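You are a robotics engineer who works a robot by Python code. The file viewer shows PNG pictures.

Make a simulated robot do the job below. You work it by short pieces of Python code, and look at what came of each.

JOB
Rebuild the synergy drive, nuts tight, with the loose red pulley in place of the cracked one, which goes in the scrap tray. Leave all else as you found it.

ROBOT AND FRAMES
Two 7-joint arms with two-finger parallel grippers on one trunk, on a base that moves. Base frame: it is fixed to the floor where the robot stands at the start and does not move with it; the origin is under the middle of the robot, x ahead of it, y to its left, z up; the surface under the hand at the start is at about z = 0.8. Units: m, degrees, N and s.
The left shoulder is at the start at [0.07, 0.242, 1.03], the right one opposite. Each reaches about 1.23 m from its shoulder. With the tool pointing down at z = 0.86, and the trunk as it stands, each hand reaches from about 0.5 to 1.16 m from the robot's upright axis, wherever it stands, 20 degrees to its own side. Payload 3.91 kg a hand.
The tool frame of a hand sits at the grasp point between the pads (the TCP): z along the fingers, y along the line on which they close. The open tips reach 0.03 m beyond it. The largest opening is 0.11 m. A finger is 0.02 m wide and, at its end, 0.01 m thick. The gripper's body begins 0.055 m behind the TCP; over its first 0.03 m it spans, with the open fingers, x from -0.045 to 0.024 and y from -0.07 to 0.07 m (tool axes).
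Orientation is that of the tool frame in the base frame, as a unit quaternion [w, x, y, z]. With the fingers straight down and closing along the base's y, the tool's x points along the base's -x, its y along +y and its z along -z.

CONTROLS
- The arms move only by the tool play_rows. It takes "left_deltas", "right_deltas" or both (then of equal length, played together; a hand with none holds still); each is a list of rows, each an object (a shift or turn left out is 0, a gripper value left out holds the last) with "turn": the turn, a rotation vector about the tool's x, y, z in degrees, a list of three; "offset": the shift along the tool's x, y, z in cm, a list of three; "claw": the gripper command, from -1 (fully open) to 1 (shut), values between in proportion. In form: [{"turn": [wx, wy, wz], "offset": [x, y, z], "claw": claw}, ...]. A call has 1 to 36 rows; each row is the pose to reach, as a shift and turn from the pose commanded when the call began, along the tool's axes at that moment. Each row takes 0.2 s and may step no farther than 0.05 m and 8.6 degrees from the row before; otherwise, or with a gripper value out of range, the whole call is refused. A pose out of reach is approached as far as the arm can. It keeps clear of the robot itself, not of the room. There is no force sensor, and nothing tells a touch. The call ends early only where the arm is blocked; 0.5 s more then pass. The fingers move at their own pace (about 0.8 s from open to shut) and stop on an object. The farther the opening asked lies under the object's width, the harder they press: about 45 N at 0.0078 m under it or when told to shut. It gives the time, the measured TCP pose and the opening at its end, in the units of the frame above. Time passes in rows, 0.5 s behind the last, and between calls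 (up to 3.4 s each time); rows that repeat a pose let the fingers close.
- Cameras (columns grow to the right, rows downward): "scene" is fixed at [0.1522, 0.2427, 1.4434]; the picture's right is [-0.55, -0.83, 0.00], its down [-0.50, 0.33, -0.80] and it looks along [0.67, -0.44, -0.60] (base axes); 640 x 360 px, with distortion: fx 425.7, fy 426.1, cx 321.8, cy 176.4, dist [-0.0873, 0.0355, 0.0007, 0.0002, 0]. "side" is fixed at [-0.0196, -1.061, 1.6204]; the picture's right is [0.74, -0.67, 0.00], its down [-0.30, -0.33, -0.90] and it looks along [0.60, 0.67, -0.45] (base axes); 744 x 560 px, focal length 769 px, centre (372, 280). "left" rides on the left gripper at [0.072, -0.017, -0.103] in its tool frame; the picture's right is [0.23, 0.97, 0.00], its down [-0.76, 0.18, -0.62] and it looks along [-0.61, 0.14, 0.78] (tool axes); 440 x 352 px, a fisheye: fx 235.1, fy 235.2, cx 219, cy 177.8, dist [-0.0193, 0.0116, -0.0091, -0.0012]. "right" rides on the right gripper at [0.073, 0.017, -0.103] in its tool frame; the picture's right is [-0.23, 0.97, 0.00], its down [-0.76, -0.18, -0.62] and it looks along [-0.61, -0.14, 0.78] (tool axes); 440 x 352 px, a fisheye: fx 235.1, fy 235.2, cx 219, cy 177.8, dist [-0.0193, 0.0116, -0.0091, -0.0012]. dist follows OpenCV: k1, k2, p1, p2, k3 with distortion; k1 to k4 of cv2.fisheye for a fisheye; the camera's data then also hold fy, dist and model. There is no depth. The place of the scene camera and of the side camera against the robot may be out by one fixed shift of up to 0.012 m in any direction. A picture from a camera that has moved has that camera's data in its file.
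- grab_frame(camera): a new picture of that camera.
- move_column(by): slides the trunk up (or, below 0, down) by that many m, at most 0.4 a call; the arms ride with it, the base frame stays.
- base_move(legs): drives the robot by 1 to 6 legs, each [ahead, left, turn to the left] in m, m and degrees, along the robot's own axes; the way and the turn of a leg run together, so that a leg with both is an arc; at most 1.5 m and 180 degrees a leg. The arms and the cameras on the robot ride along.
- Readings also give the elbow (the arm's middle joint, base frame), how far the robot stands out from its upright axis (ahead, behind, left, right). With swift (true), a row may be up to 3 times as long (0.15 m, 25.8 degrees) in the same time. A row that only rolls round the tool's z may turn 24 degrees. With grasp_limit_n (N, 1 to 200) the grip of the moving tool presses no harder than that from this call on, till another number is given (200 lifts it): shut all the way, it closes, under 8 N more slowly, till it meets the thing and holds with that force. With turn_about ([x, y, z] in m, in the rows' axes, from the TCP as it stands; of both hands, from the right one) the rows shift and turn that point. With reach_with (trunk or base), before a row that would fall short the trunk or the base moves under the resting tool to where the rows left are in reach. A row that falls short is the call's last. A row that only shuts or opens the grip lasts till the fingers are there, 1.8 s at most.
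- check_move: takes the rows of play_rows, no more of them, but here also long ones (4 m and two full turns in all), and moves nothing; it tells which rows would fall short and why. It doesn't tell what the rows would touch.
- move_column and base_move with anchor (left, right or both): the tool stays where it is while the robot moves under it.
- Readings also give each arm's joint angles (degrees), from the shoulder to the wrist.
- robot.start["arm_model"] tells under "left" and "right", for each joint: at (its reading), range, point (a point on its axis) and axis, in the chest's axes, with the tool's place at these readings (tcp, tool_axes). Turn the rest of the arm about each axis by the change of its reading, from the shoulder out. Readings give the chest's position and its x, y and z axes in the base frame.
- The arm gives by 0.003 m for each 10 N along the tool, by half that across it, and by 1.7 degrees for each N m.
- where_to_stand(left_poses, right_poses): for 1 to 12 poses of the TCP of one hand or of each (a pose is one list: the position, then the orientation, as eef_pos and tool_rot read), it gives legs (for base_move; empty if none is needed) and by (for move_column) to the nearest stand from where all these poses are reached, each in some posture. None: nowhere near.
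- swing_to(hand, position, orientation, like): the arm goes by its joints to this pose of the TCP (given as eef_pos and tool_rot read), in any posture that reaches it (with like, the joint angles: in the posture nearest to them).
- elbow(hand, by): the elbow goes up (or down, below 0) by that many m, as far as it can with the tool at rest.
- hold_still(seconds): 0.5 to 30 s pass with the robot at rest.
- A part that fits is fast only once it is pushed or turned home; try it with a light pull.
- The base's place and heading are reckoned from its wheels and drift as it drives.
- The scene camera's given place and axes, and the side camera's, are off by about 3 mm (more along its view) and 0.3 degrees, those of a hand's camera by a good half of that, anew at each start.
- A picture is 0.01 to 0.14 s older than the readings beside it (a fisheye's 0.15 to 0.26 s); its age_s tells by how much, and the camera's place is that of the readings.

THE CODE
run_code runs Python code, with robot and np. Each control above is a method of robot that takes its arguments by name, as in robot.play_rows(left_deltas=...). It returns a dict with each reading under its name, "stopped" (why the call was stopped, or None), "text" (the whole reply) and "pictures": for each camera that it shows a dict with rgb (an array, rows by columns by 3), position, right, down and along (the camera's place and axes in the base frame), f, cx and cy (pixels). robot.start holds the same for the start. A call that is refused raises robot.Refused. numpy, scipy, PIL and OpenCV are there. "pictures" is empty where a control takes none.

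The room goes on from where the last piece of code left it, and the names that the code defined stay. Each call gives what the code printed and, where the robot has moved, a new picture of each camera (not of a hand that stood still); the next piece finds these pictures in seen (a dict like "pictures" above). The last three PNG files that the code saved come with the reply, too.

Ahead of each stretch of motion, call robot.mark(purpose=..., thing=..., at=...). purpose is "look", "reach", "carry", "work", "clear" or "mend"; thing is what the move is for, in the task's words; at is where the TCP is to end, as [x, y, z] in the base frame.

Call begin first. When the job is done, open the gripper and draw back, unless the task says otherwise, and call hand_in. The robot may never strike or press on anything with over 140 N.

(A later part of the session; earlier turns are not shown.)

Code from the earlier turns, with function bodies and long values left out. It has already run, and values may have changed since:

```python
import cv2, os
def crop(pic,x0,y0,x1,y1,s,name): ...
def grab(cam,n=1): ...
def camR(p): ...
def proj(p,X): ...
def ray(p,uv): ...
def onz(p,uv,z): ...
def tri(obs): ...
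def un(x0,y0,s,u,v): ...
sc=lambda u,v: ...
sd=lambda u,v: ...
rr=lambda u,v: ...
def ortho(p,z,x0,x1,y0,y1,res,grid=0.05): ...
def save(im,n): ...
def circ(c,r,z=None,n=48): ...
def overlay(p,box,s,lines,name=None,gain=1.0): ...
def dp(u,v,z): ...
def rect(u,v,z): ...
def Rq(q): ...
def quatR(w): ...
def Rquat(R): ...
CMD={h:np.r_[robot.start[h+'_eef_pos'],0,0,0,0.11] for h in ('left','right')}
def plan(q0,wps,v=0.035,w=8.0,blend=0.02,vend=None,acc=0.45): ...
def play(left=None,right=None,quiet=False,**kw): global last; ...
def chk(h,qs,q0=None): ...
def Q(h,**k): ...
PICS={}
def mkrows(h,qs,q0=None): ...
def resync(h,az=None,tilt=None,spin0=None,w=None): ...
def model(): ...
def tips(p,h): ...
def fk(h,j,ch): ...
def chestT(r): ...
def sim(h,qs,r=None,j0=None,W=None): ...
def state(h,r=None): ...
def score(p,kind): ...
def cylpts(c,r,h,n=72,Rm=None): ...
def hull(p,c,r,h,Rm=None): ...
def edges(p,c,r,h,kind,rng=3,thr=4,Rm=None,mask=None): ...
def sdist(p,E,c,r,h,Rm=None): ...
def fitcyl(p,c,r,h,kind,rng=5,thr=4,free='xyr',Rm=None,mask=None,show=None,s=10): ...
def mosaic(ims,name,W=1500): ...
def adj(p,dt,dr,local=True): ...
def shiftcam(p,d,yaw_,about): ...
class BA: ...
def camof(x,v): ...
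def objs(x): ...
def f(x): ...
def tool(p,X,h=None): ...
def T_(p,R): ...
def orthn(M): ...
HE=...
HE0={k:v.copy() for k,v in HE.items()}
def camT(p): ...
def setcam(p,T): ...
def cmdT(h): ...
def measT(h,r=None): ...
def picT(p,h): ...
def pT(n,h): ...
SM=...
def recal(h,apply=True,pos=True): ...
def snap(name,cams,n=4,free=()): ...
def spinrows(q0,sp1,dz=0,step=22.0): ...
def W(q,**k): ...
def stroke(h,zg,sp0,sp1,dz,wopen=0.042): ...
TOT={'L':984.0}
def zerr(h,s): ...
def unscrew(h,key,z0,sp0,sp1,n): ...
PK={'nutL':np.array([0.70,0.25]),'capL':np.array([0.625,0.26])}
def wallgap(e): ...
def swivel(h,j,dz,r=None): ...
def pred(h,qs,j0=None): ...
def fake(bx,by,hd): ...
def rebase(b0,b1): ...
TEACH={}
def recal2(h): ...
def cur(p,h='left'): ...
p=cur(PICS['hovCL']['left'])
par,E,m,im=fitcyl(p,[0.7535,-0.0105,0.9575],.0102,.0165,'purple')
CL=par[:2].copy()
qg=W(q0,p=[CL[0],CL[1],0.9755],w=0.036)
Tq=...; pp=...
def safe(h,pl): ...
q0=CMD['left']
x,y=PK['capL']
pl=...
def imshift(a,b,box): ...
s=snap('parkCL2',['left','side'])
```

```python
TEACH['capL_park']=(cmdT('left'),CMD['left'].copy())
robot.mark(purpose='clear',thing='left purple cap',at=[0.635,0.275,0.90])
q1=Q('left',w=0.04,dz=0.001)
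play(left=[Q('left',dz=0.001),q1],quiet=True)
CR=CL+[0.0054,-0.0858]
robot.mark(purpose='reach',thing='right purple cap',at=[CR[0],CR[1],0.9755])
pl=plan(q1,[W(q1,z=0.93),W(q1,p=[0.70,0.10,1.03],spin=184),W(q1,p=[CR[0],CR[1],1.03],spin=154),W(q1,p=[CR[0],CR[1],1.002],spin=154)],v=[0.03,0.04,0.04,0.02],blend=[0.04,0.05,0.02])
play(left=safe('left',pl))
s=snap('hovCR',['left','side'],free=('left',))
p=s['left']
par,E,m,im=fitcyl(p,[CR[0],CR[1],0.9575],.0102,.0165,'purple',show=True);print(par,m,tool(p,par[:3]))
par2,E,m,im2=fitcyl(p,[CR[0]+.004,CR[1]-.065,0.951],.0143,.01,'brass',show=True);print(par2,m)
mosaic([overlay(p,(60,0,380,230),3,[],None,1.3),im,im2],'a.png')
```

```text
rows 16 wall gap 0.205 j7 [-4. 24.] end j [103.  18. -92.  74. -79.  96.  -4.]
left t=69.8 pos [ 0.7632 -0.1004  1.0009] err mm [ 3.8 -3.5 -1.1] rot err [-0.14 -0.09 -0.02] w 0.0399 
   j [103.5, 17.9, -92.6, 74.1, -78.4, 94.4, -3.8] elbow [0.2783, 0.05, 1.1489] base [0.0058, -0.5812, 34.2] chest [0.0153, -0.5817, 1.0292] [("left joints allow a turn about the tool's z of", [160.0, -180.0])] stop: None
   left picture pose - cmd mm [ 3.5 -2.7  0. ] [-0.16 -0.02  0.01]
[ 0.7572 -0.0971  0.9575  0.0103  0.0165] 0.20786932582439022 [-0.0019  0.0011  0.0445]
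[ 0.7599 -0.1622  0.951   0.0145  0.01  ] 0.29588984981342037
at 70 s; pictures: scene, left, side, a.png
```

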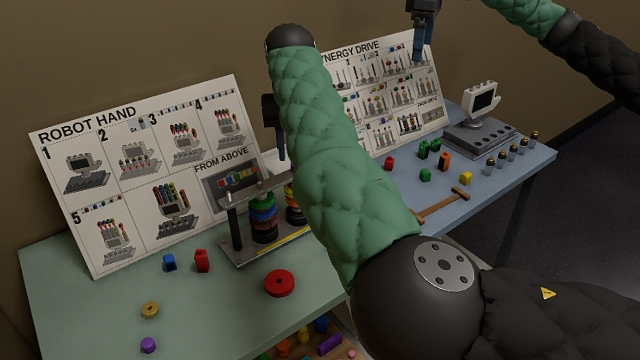

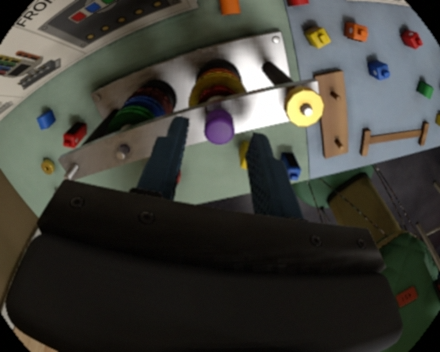

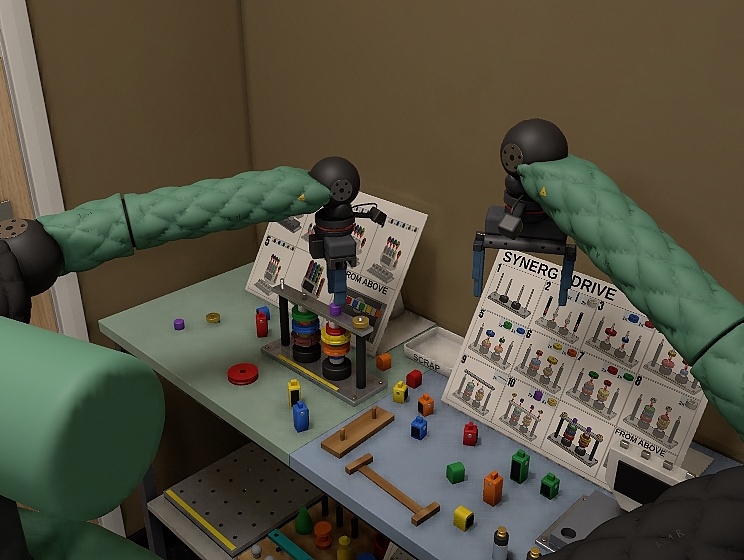

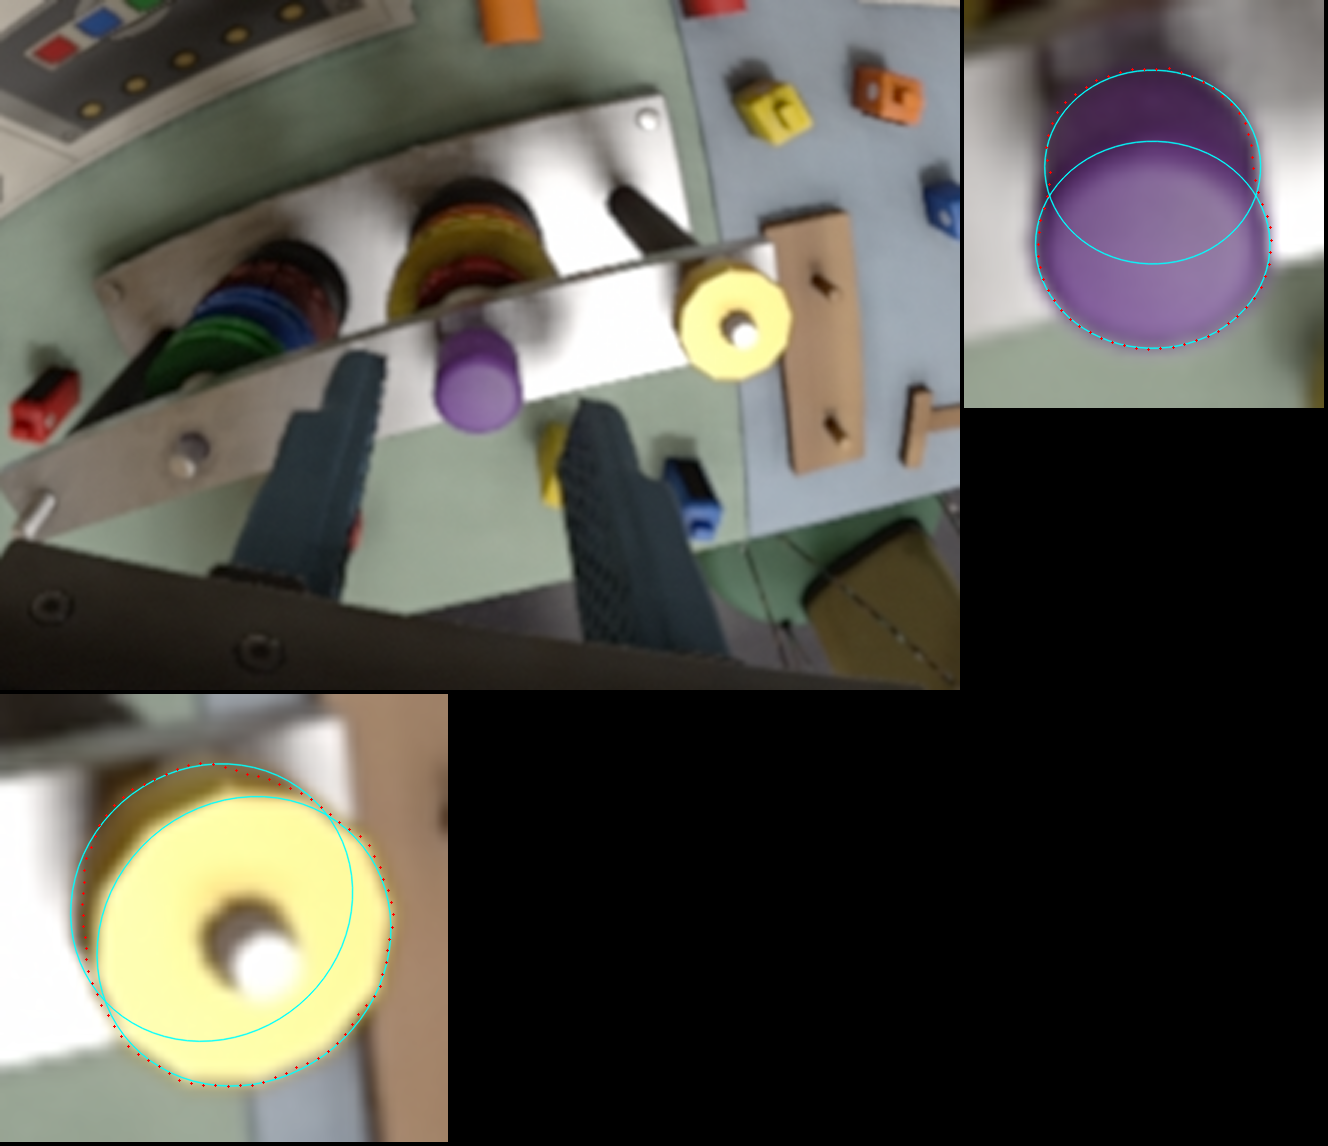

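```python
CR=par[:2].copy()+[0.0002,0];NR=par2[:2].copy()
q0=CMD['left'];qg=W(q0,p=[CR[0],CR[1],0.976],w=0.036)
play(left=plan(q0,[qg],v=0.015)+[W(qg,w=0)])
s=snap('capR0',['left','side']);TEACH['capR']=(cmdT('left'),CMD['left'].copy())
robot.mark(purpose='work',thing='pull the right purple cap off its shaft',at=[CR[0],CR[1],1.006])
q0=CMD['left']
play(left=[W(q0,dz=d) for d in(0.002,0.005,0.009,0.014,0.020,0.026,0.030)])
s=snap('capR1',['left','side'])
mosaic([overlay(PICS[n]['left'],(170,90,270,190),6,[],None,1.5) for n in('capR0','capR1')]+[overlay(PICS[n]['side'],(305,270,365,330),10,[],None,1.5) for n in('capR0','capR1')],'a.png',1250)
```

```text
left t=71.3 pos [ 0.7577 -0.0989  0.9754] err mm [ 0.3 -1.8 -0.6] rot err [ 0.2  -0.16 -0.02] w 0.0206 
   j [102.2, 18.7, -93.3, 75.9, -79.6, 93.0, -3.1] elbow [0.2743, 0.0557, 1.1365] base [0.0058, -0.5812, 34.2] chest [0.0154, -0.5817, 1.0291] [("left joints allow a turn about the tool's z of", [160.0, -180.0])] stop: None
   left picture pose - cmd mm [ 1.1 -1.   0.4] [ 0.29 -0.06 -0.  ]
left t=73.2 pos [ 0.7577 -0.0995  1.0047] err mm [ 0.3 -2.4 -1.3] rot err [ 0.42 -0.21 -0.02] w 0.0204 
   j [103.7, 18.3, -92.4, 74.9, -78.7, 94.8, -3.5] elbow [0.2709, 0.0509, 1.1537] base [0.0058, -0.5812, 34.2] chest [0.0155, -0.5819, 1.0291] [("left joints allow a turn about the tool's z of", [160.0, -180.0])] stop: None
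   left picture pose - cmd mm [ 1.1 -0.9 -0.8] [ 0.32 -0.19  0.07]
at 73 s; pictures: scene, left, side, a.png
```

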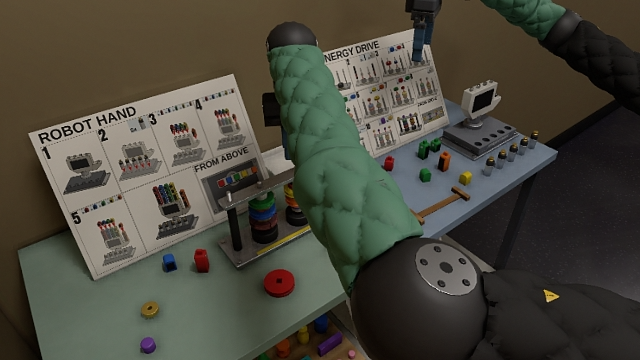

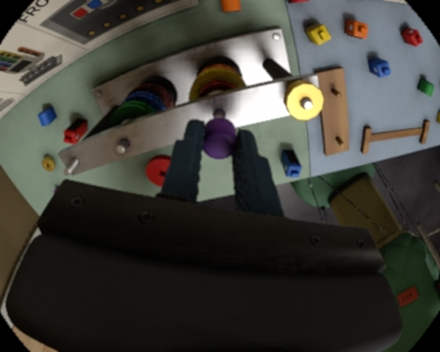

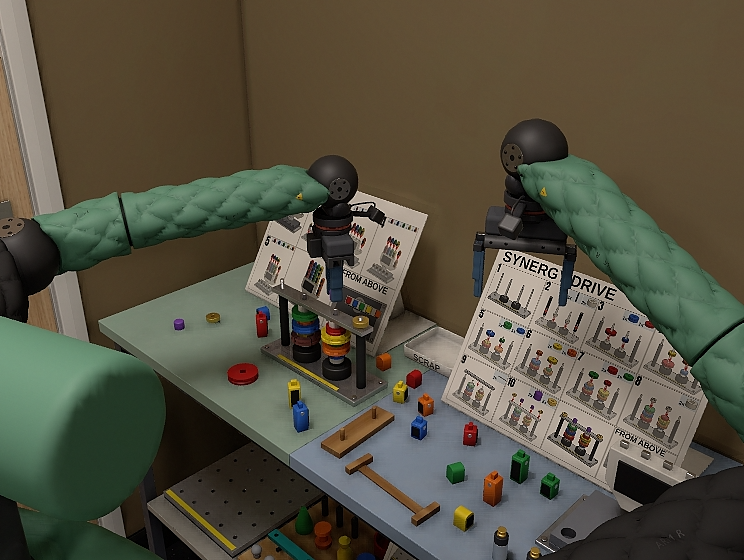

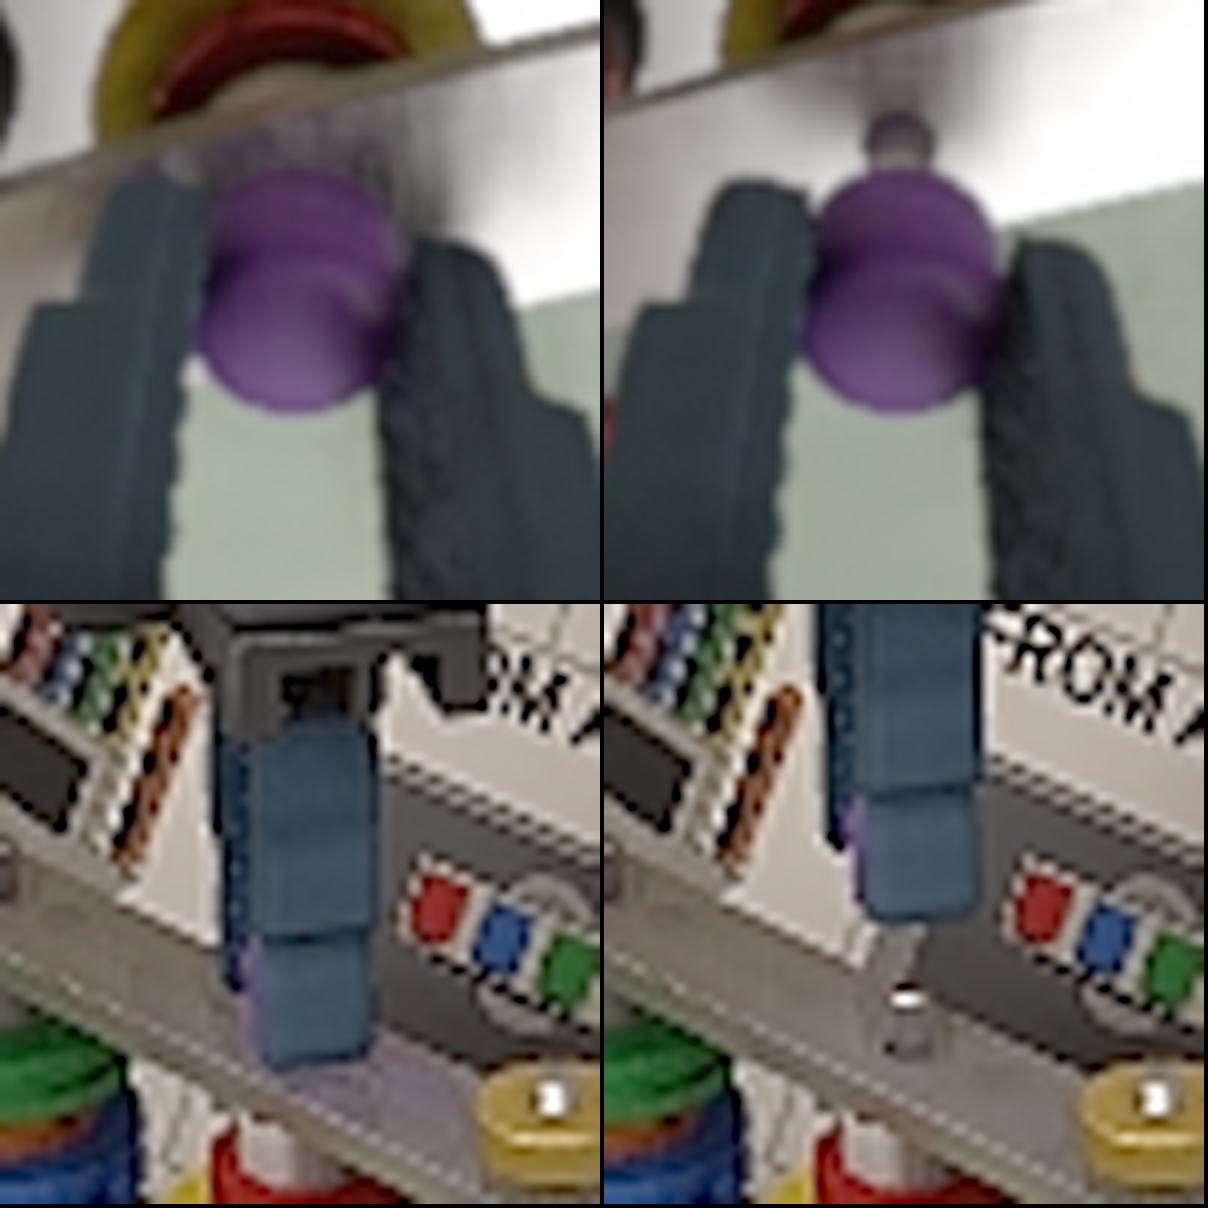

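```python
PK['capR']=np.array([0.578,0.245])
robot.mark(purpose='carry',thing='right purple cap, to a free place on the table',at=[0.578,0.245,0.835])
q0=CMD['left'];x,y=PK['capR']
pl=plan(q0,[W(q0,p=[0.70,-0.02,1.02],spin=138),W(q0,p=[x,y,0.90],spin=84),W(q0,p=[x,y,0.846],spin=84),W(q0,p=[x,y,0.8355],spin=84)],v=[0.04,0.04,0.03,0.005],blend=[0.04,0.04,0])
play(left=safe('left',pl))
s=snap('parkCR',['left','side'])
last=robot.hold_still(seconds=1.0);state('left')
s=snap('parkCR2',['left','side'])
print(imshift(PICS['parkCR']['side'],s['side'],(130,280,190,320)),imshift(PICS['parkCR']['left'],s['left'],(60,20,380,110)))
mosaic([overlay(s['side'],(120,280,220,360),7,tips(s['side'],'left'),None,1.5),overlay(s['left'],(150,80,290,200),5,[],None,1.3)],'a.png')
```

```text
rows 16 wall gap 0.168 j7 [-99.  -6.] end j [ 93.  44. -94.  75. -88.  89. -99.]
left t=76.7 pos [0.577  0.2433 0.8348] err mm [-1.  -1.7 -0.7] rot err [-0.09 -0.08  0.41] w 0.0204 
   j [93.6, 44.0, -95.0, 75.5, -87.2, 87.7, -98.5] elbow [0.072, 0.1777, 1.0495] base [0.0058, -0.5812, 34.2] chest [0.0148, -0.5817, 1.0253] [("left joints allow a turn about the tool's z of", [70.0, -270.0])] stop: None
   left picture pose - cmd mm [ 0.1 -0.7  0.4] [ 0.   -0.04  0.47]
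left t=77.7 pos [0.5771 0.2432 0.8351] err mm [-0.9 -1.8 -0.4] rot err [-0.09 -0.08  0.41] w 0.0204 
   j [93.6, 44.0, -95.0, 75.5, -87.2, 87.7, -98.5] elbow [0.072, 0.1777, 1.0495] base [0.0058, -0.5812, 34.2] chest [0.0147, -0.5818, 1.0253] [] stop: None
   left picture pose - cmd mm [ 0.2 -0.8  0.7] [-0.   -0.05  0.47]
(array([ 0.07, -0.2 ]), 0.981) (array([0.32, 0.26]), 1.0)
at 78 s; pictures: scene, left, side, a.png
```

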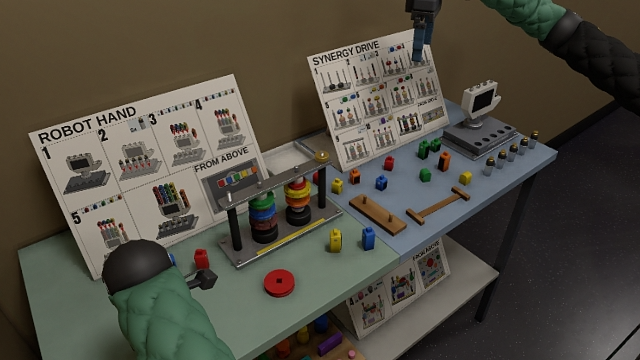

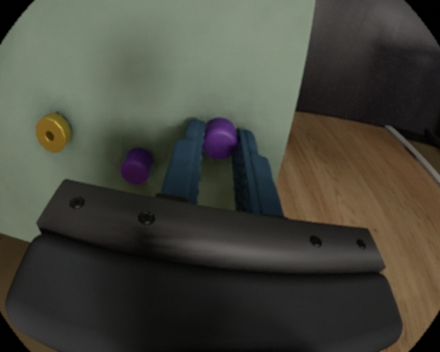

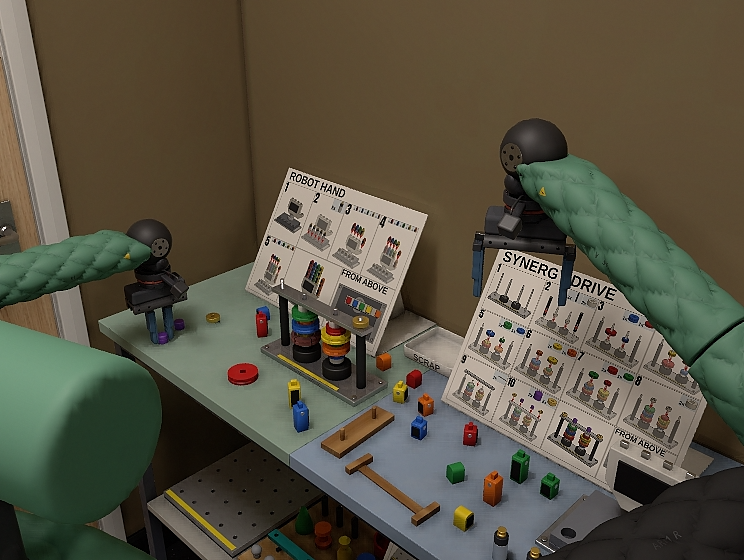

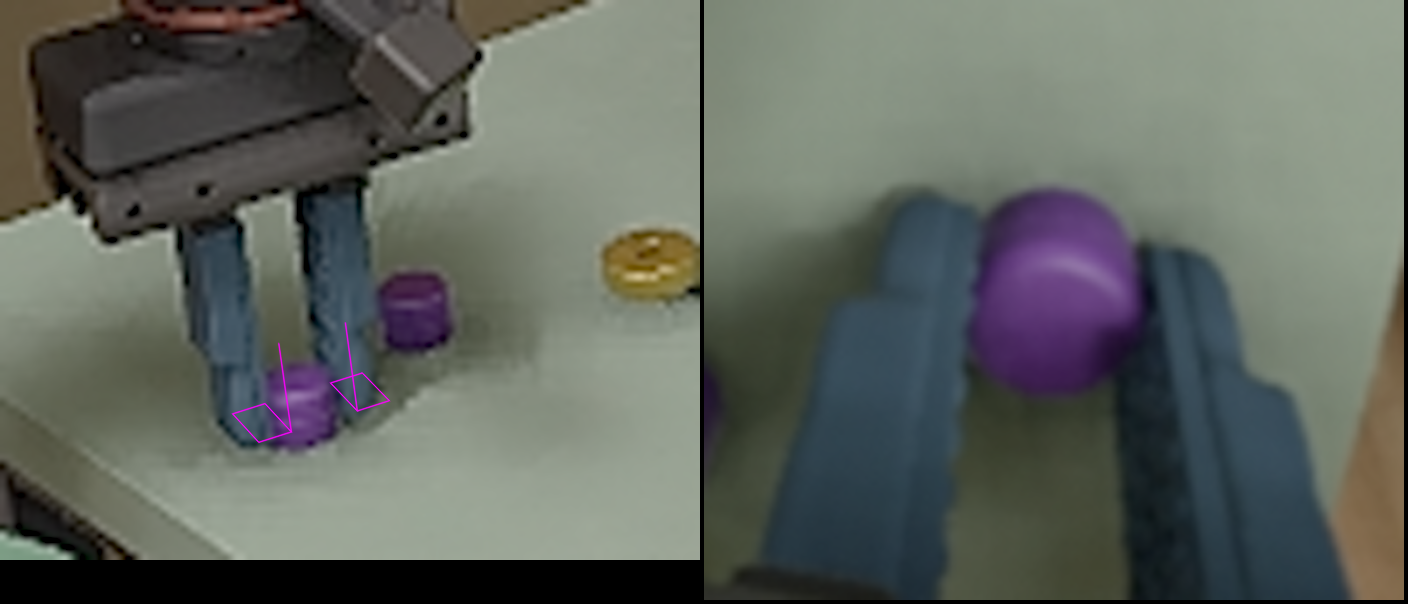

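```python
q0=Q('left',dz=-0.0015);q1=W(q0,w=0.04)
play(left=[q0,q1],quiet=True);TEACH['capR_park']=(cmdT('left'),CMD['left'].copy())
NR=np.array([0.7614,-0.1622])
robot.mark(purpose='reach',thing='right nut of the synergy drive',at=[NR[0],NR[1],0.974])
pl=plan(q1,[W(q1,z=0.93,spin=76),W(q1,p=[0.68,0.06,1.02],spin=36,w=0.046),W(q1,p=[NR[0],NR[1],1.025],spin=-10,w=0.046),W(q1,p=[NR[0],NR[1],0.995],spin=-10,w=0.046)],v=[0.03,0.04,0.04,0.01],blend=[0.04,0.05,0.015])
play(left=safe('left',pl))
s=snap('hovNR',['left','side'],free=('left',))
p=s['left']
par,E,m,im=fitcyl(p,[NR[0],NR[1],0.951],.0143,.01,'brass',show=True);print(par,m,tool(p,par[:3]))
mosaic([overlay(p,(60,0,380,230),3,[],None,1.3),im],'a.png')
```

```text
rows 19 wall gap 0.170 j7 [-162. -100.] end j [ 100.   15.  -87.   76.  -81.   98. -162.]
left t=82.7 pos [ 0.7618 -0.1635  0.994 ] err mm [ 0.4 -1.3 -1. ] rot err [ 0.23 -0.02  0.13] w 0.0454 
   j [100.3, 15.4, -87.5, 77.5, -82.0, 96.9, -161.2] elbow [0.2979, 0.0341, 1.1271] base [0.0058, -0.5812, 34.2] chest [0.0154, -0.5833, 1.0274] [("left joints allow a turn about the tool's z of", [10.0, -340.0])] stop: None
   left picture pose - cmd mm [ 0.1 -1.4 -1.5] [0.16 0.1  0.16]
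[ 0.7633 -0.163   0.951   0.0145  0.01  ] 0.20754980320659477 [-0.002  -0.0005  0.044 ]
at 83 s; pictures: scene, left, side, a.png
```

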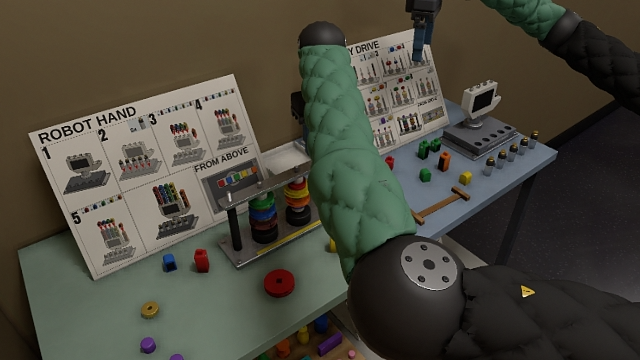

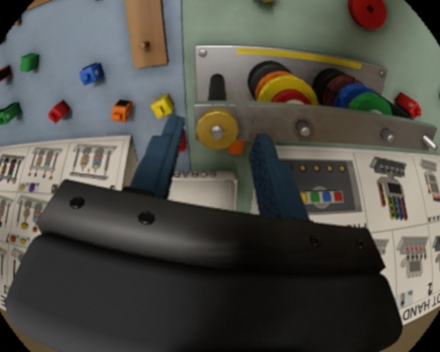

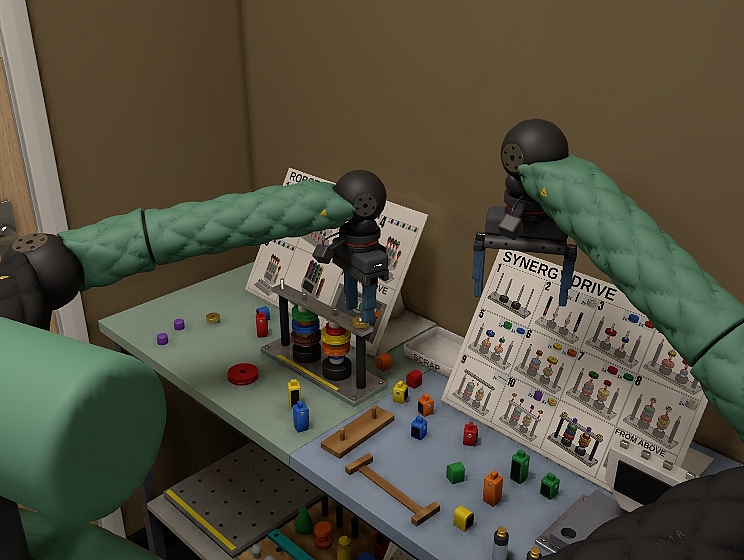

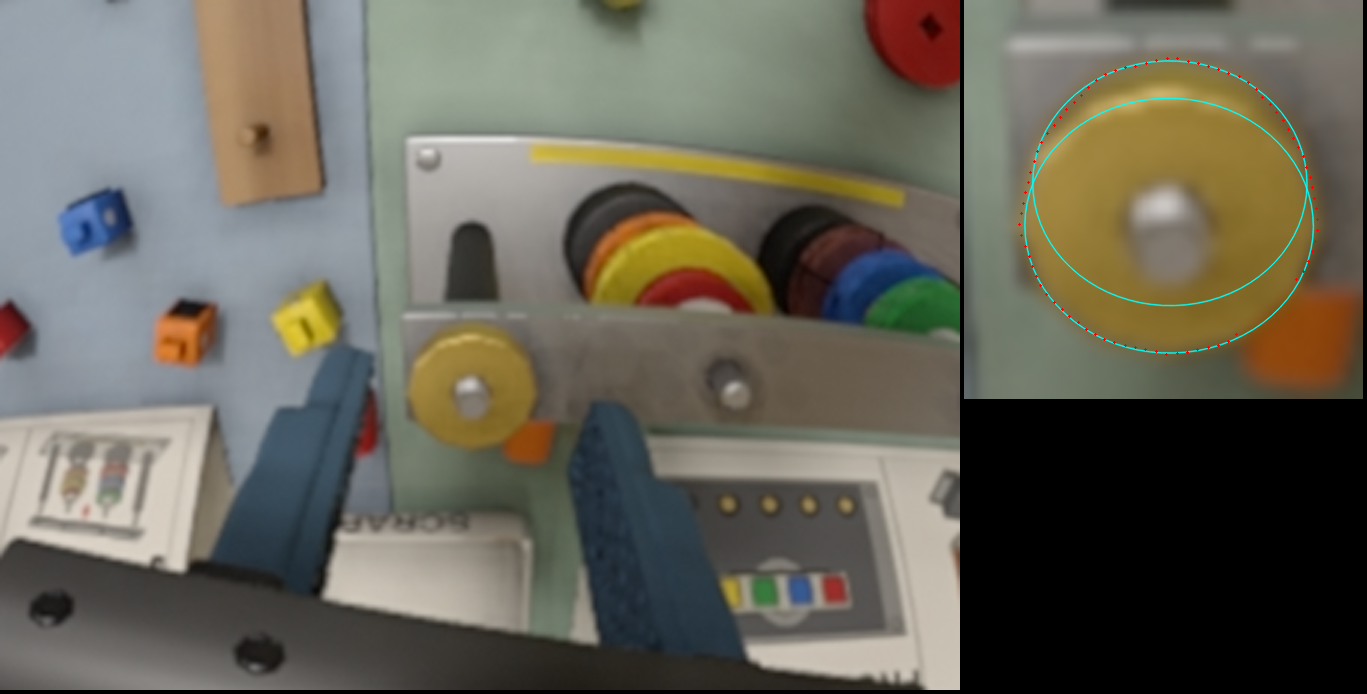

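```python
NR=np.array([0.7628,-0.1629])
q0=CMD['left'];qg=W(q0,p=[NR[0],NR[1],0.9742],w=0.042,spin=-12)
play(left=plan(q0,[qg],v=0.012),quiet=True)
s=snap('nutR0',['left']);p=s['left']
par,E,m,im=fitcyl(p,[NR[0],NR[1],0.951],.0143,.01,'brass',show=True);d=tool(p,par[:3]);print(par,m,d)
assert np.hypot(d[0],d[1])<0.0025
NR=NR+0.7*(par[:2]-NR)
robot.mark(purpose='work',thing='unscrew the right nut',at=[NR[0],NR[1],0.98])
qg=Q('left',p=NR,w=0)
play(left=[W(qg,w=0.042),qg]+spinrows(qg,318,dz=0.003,step=22));TOT['R']=330.
s=snap('nutR1',['left','side'])
mosaic([overlay(PICS[n]['left'],(180,105,260,180),7,[],None,1.5) for n in('nutR0','nutR1')],'a.png',1200)
```

```text
left picture pose - cmd mm [ 0.5 -1.1 -0.3] [0.03 0.06 0.05]
[ 0.7615 -0.1631  0.951   0.0141  0.01  ] 0.21099568420405035 [ 0.0012 -0.0004  0.0232]
left t=88.2 pos [ 0.7619 -0.1648  0.974 ] err mm [ 0.  -1.8 -3.2] rot err [0.   0.   0.31] w 0.0272 
   j [112.4, 13.7, -108.6, 78.2, -66.4, 82.1, 163.4] elbow [0.288, 0.0088, 1.2242] base [0.0058, -0.5812, 34.2] chest [0.0162, -0.5834, 1.0304] [("left joints allow a turn about the tool's z of", [330.0, -10.0])] stop: None
   left picture pose - cmd mm [ 0.6 -1.3 -1.3] [ 0.03 -0.04  0.28]
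at 88 s; pictures: scene, left, side, a.png
```

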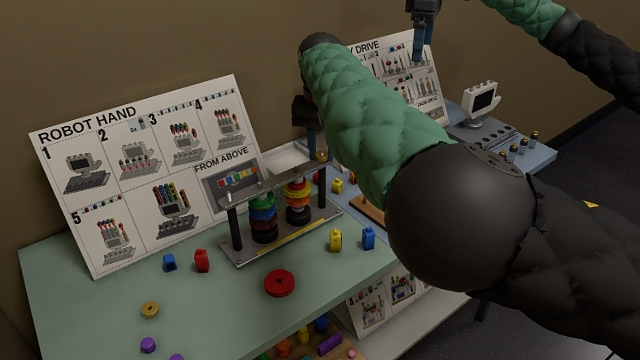

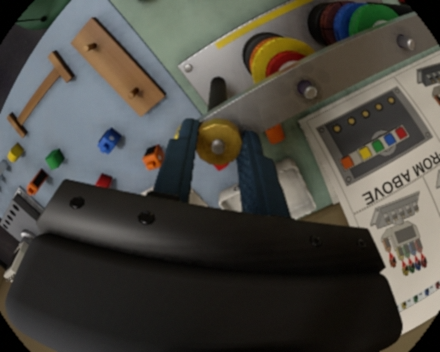

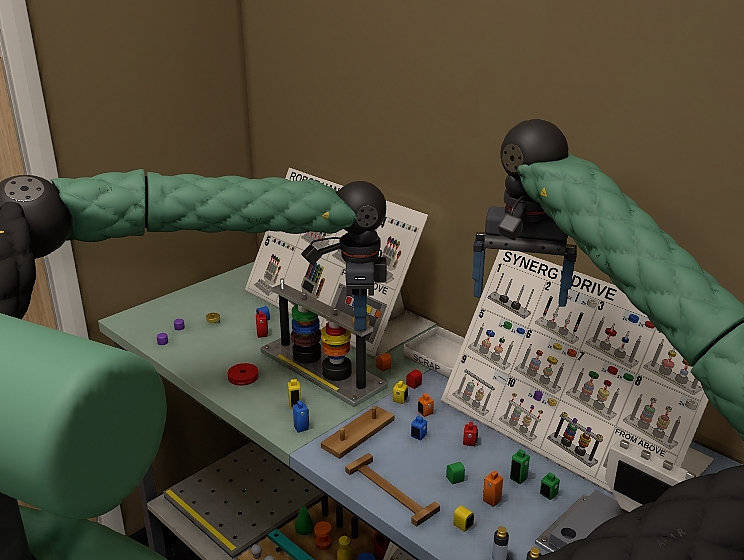

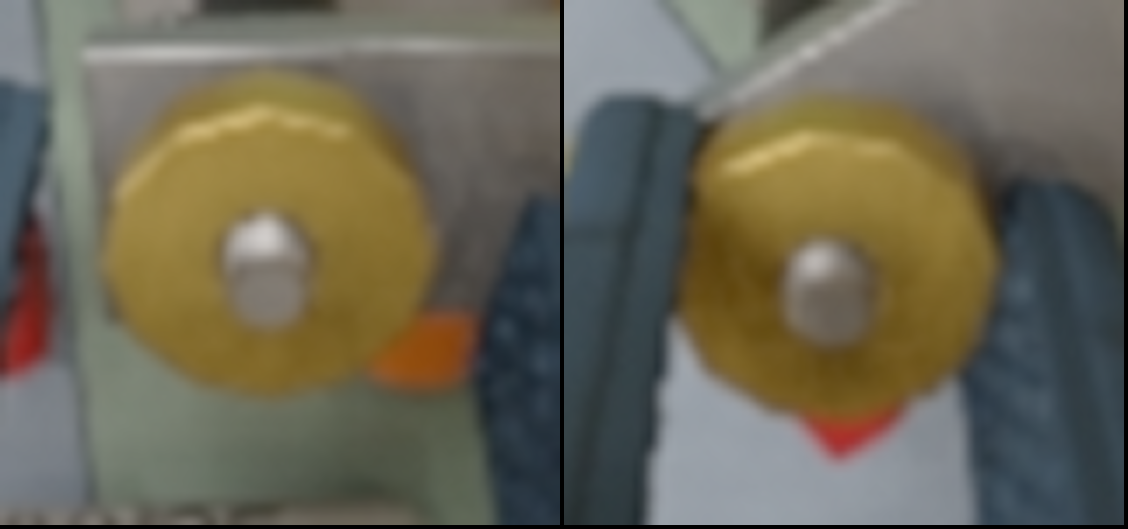

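```python
unscrew('left','R',0.9742,-12,318,5)
```

```text
left picture pose - cmd mm [ 0.5 -0.4 -3.2] [ 0.34 -0.12  0.42]
660.0 grip z 0.9753 zerr -4.3 w 0.0271 j7 163.7 elbow [0.2845, 0.013, 1.2231]
   left picture pose - cmd mm [ 0.3 -1.2 -4.5] [ 0.24 -0.03  0.21]
990.0 grip z 0.9765 zerr -4.9 w 0.0271 j7 163.5 elbow [0.2837, 0.0125, 1.2252]
   left picture pose - cmd mm [ 1.4 -0.5 -3.9] [ 0.03 -0.36  0.47]
1320.0 grip z 0.9776 zerr -4.0 w 0.0272 j7 163.9 elbow [0.2828, 0.0103, 1.2194]
   left picture pose - cmd mm [ 0.5 -1.8 -0.8] [ 0.05 -0.36  0.37]
1650.0 grip z 0.9788 zerr -0.6 w 0.0272 j7 163.6 elbow [0.2837, 0.0144, 1.2251]
at 121 s; pictures: scene, left, side, a.png
```

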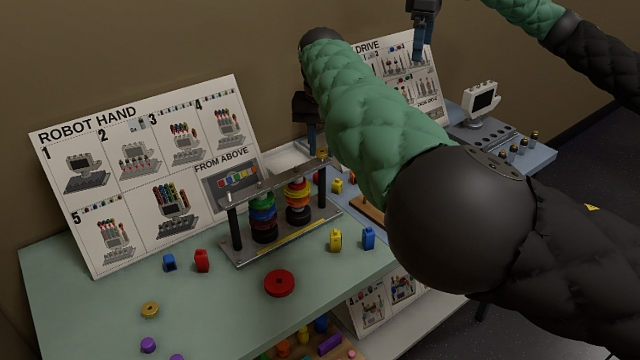

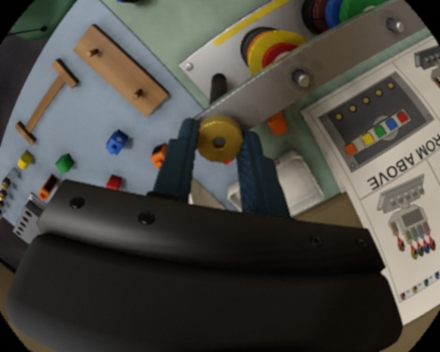

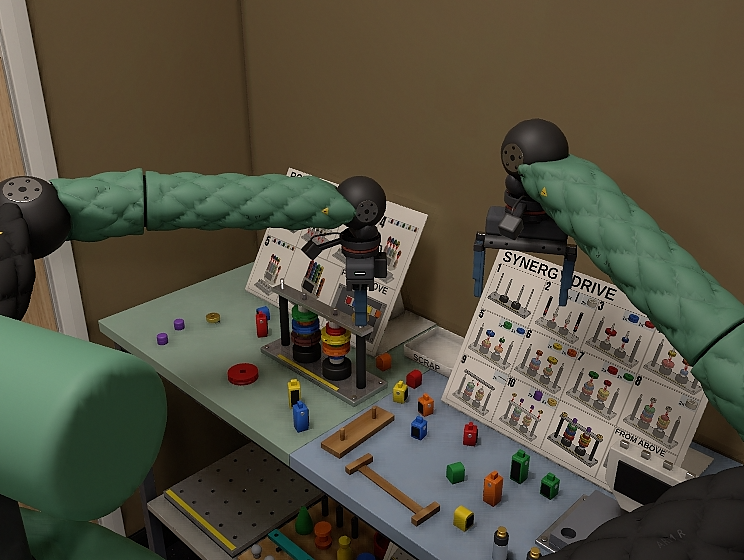

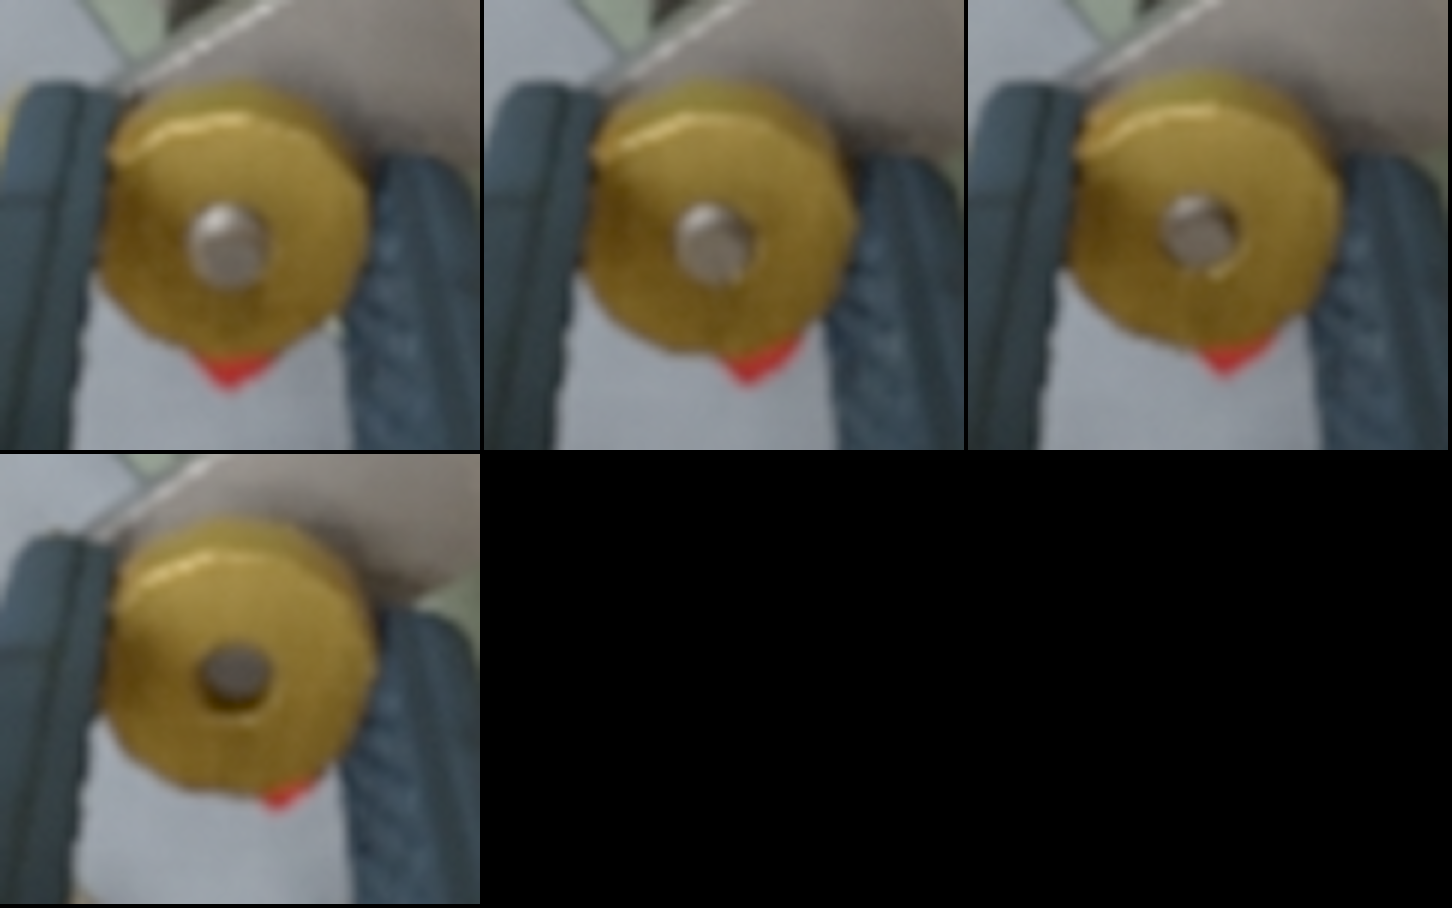

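```python
TEACH['nutR']=(cmdT('left'),CMD['left'].copy())
PK['nutR']=np.array([0.69,0.315])
robot.mark(purpose='carry',thing='right nut, to a free place on the table',at=[0.69,0.315,0.833])
play(left=plan(CMD['left'],[Q('left',z=1.002)],v=0.008))
s=snap('nutRoff',['left','side'],free=('left',))
q0=CMD['left'];x,y=PK['nutR']
pl=plan(q0,[W(q0,z=1.025),W(q0,p=[0.72,0.10,1.02],spin=295),W(q0,p=[x,y,0.90],spin=274),W(q0,p=[x,y,0.843],spin=274),W(q0,p=[x,y,0.8325],spin=274)],v=[0.02,0.042,0.042,0.03,0.005],blend=[0.012,0.05,0.04,0])
safe('left',pl)
BR=np.array([0.7568,-0.0552])
r0=CMD['right']
pr=[r0]*2+plan(r0,[W(r0,p=[0.77,-0.25,1.10],spin=-35,w=0.07),W(r0,p=[BR[0],BR[1],1.05],spin=-86.4,w=0.056),W(r0,p=[BR[0],BR[1],1.0],spin=-86.4,w=0.056)],v=[0.035,0.035,0.015],blend=[0.06,0.03])
safe('right',pr)
N=max(len(pl),len(pr));a=np.array(pl+[pl[-1]]*(N-len(pl)));b_=np.array(pr+[pr[-1]]*(N-len(pr)))
print(np.round(np.linalg.norm(a[:,:2]-b_[:,:2],axis=1),2))
print([np.round(e,2) for j,e in sim('right',pr)[::5]])
```

```text
left t=122.3 pos [ 0.7618 -0.1666  0.9999] err mm [-0.1 -3.6 -2.1] rot err [-0.07  0.15  0.06] w 0.0272 
   j [113.1, 13.7, -106.9, 77.2, -66.0, 84.5, 163.0] elbow [0.2839, 0.0067, 1.2281] base [0.0057, -0.5812, 34.2] chest [0.0144, -0.5828, 1.0281] [("left joints allow a turn about the tool's z of", [330.0, -10.0])] stop: None
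   left picture pose - cmd mm [ 0.2 -1.5 -1.4] [0.09 0.16 0.12]
   rows 19 wall gap 0.265 j7 [ 73. 162.] end j [  96.   26. -108.   40.  -75.   84.   73.]
   rows 22 wall gap 0.998 j7 [-130.   -5.] end j [ 99.  16. -85.  70. -85. 100.  -5.]
[0.3  0.32 0.35 0.38 0.4  0.41 0.43 0.44 0.46 0.47 0.48 0.49 0.5  0.5  0.48 0.46 0.43 0.4  0.38 0.38 0.38 0.38]
[array([ 0.71, -0.91,  1.1 ]), array([ 0.72, -0.85,  1.11]), array([ 0.73, -0.75,  1.13]), array([ 0.71, -0.62,  1.14]), array([ 0.7 , -0.55,  1.11])]
at 122 s; pictures: scene, left, side
```

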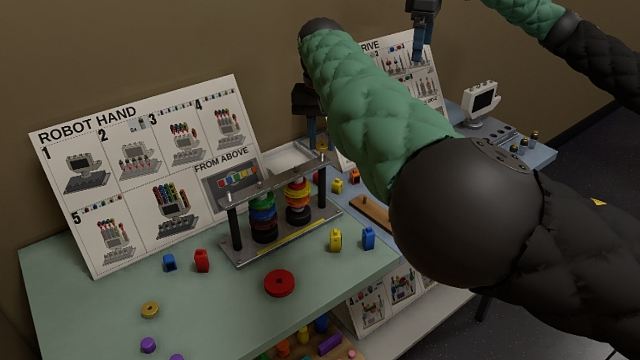

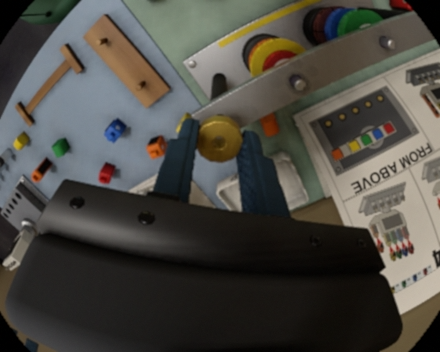

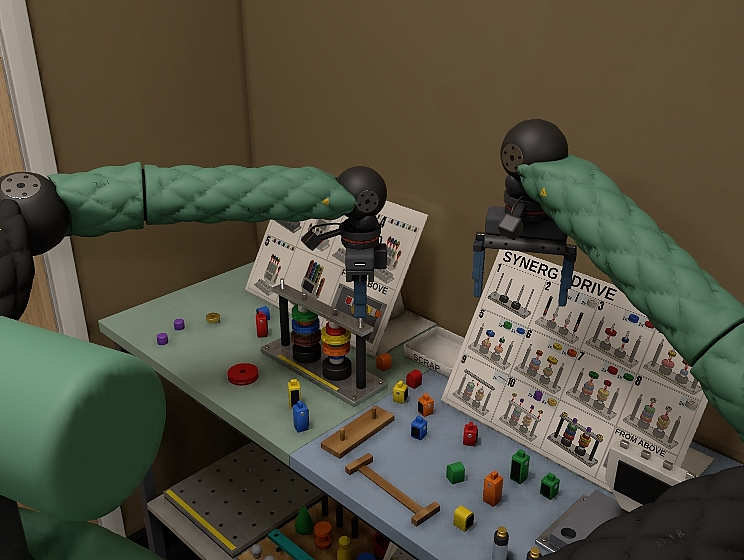

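```python
top,res=tri([(PICS['start']['scene'],(468,90)),(PICS['start']['side'],(617,443))]);print(top,res)
top2,res=tri([(PICS['start']['scene'],(494,81)),(PICS['start']['side'],(690,479))]);print(top2,res)
assert max(top[2],top2[2])<0.99
play(left=pl,right=pr)
s=snap('hovB',['left','right','side','scene'],free=('right',))
TEACH['nutR_park']=(cmdT('left'),CMD['left'].copy())
p=s['right']
C=BR.copy();yaw=np.radians(3.6); U=np.array([-np.sin(yaw),np.cos(yaw)]); V=np.array([np.cos(yaw),np.sin(yaw)])
def model2():
    L=[rect(0.135,0.045,0.81),rect(0.125,0.016,0.941)]
    for u in (0.108,-0.108): L+= [circ(dp(u,0,0.956),0.004),circ(dp(u,0,0.941),0.004)]
    for u in (0.043,-0.043): L+= [circ(dp(u,0,0.951),0.0035),circ(dp(u,0,0.941),0.0035)]
    return L
overlay(p,(100,0,340,210),5,model2()+tips(p,'right'),'a.png',1.3)
```

```text
[ 0.7991 -0.6576  0.9536] [array([0.6, 1.7]), array([ 1.5, -3.1])]
[ 0.7974 -0.763   0.9572] [array([0.4, 1. ]), array([ 1. , -2.1])]
left t=128.1 pos [0.688  0.3162 0.8355] err mm [-2.   1.2  3. ] rot err [ 0.01 -0.32  0.13] w 0.0272 
   j [96.1, 26.3, -106.5, 42.4, -76.3, 83.9, 74.6] elbow [0.2253, 0.1036, 1.0746] base [0.0058, -0.5812, 34.2] chest [0.0139, -0.5792, 1.0313] [("left joints allow a turn about the tool's z of", [240.0, -100.0]), ("right joints allow a turn about the tool's z of", [190.0, -160.0])] stop: None
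right t=128.1 pos [ 0.7557 -0.0589  1.0022] err mm [-1.1 -3.7  2.2] rot err [-0.16 -0.01 -0.11] w 0.056 
   j [107.9, 16.7, -100.9, 71.1, -72.4, 90.2, -6.4] elbow [0.6833, -0.5637, 1.1879] base [0.0058, -0.5812, 34.2] chest [0.0139, -0.5792, 1.0313] [("left joints allow a turn about the tool's z of", [240.0, -100.0]), ("right joints allow a turn about the tool's z of", [190.0, -160.0])] stop: None
   left picture pose - cmd mm [-2.1  0.6  3.9] [ 0.12 -0.28  0.25]
   right picture pose - cmd mm [ 0.2 -3.5  2. ] [-0.1   0.06 -0.12]
at 128 s; pictures: scene, right, left, side, a.png
```

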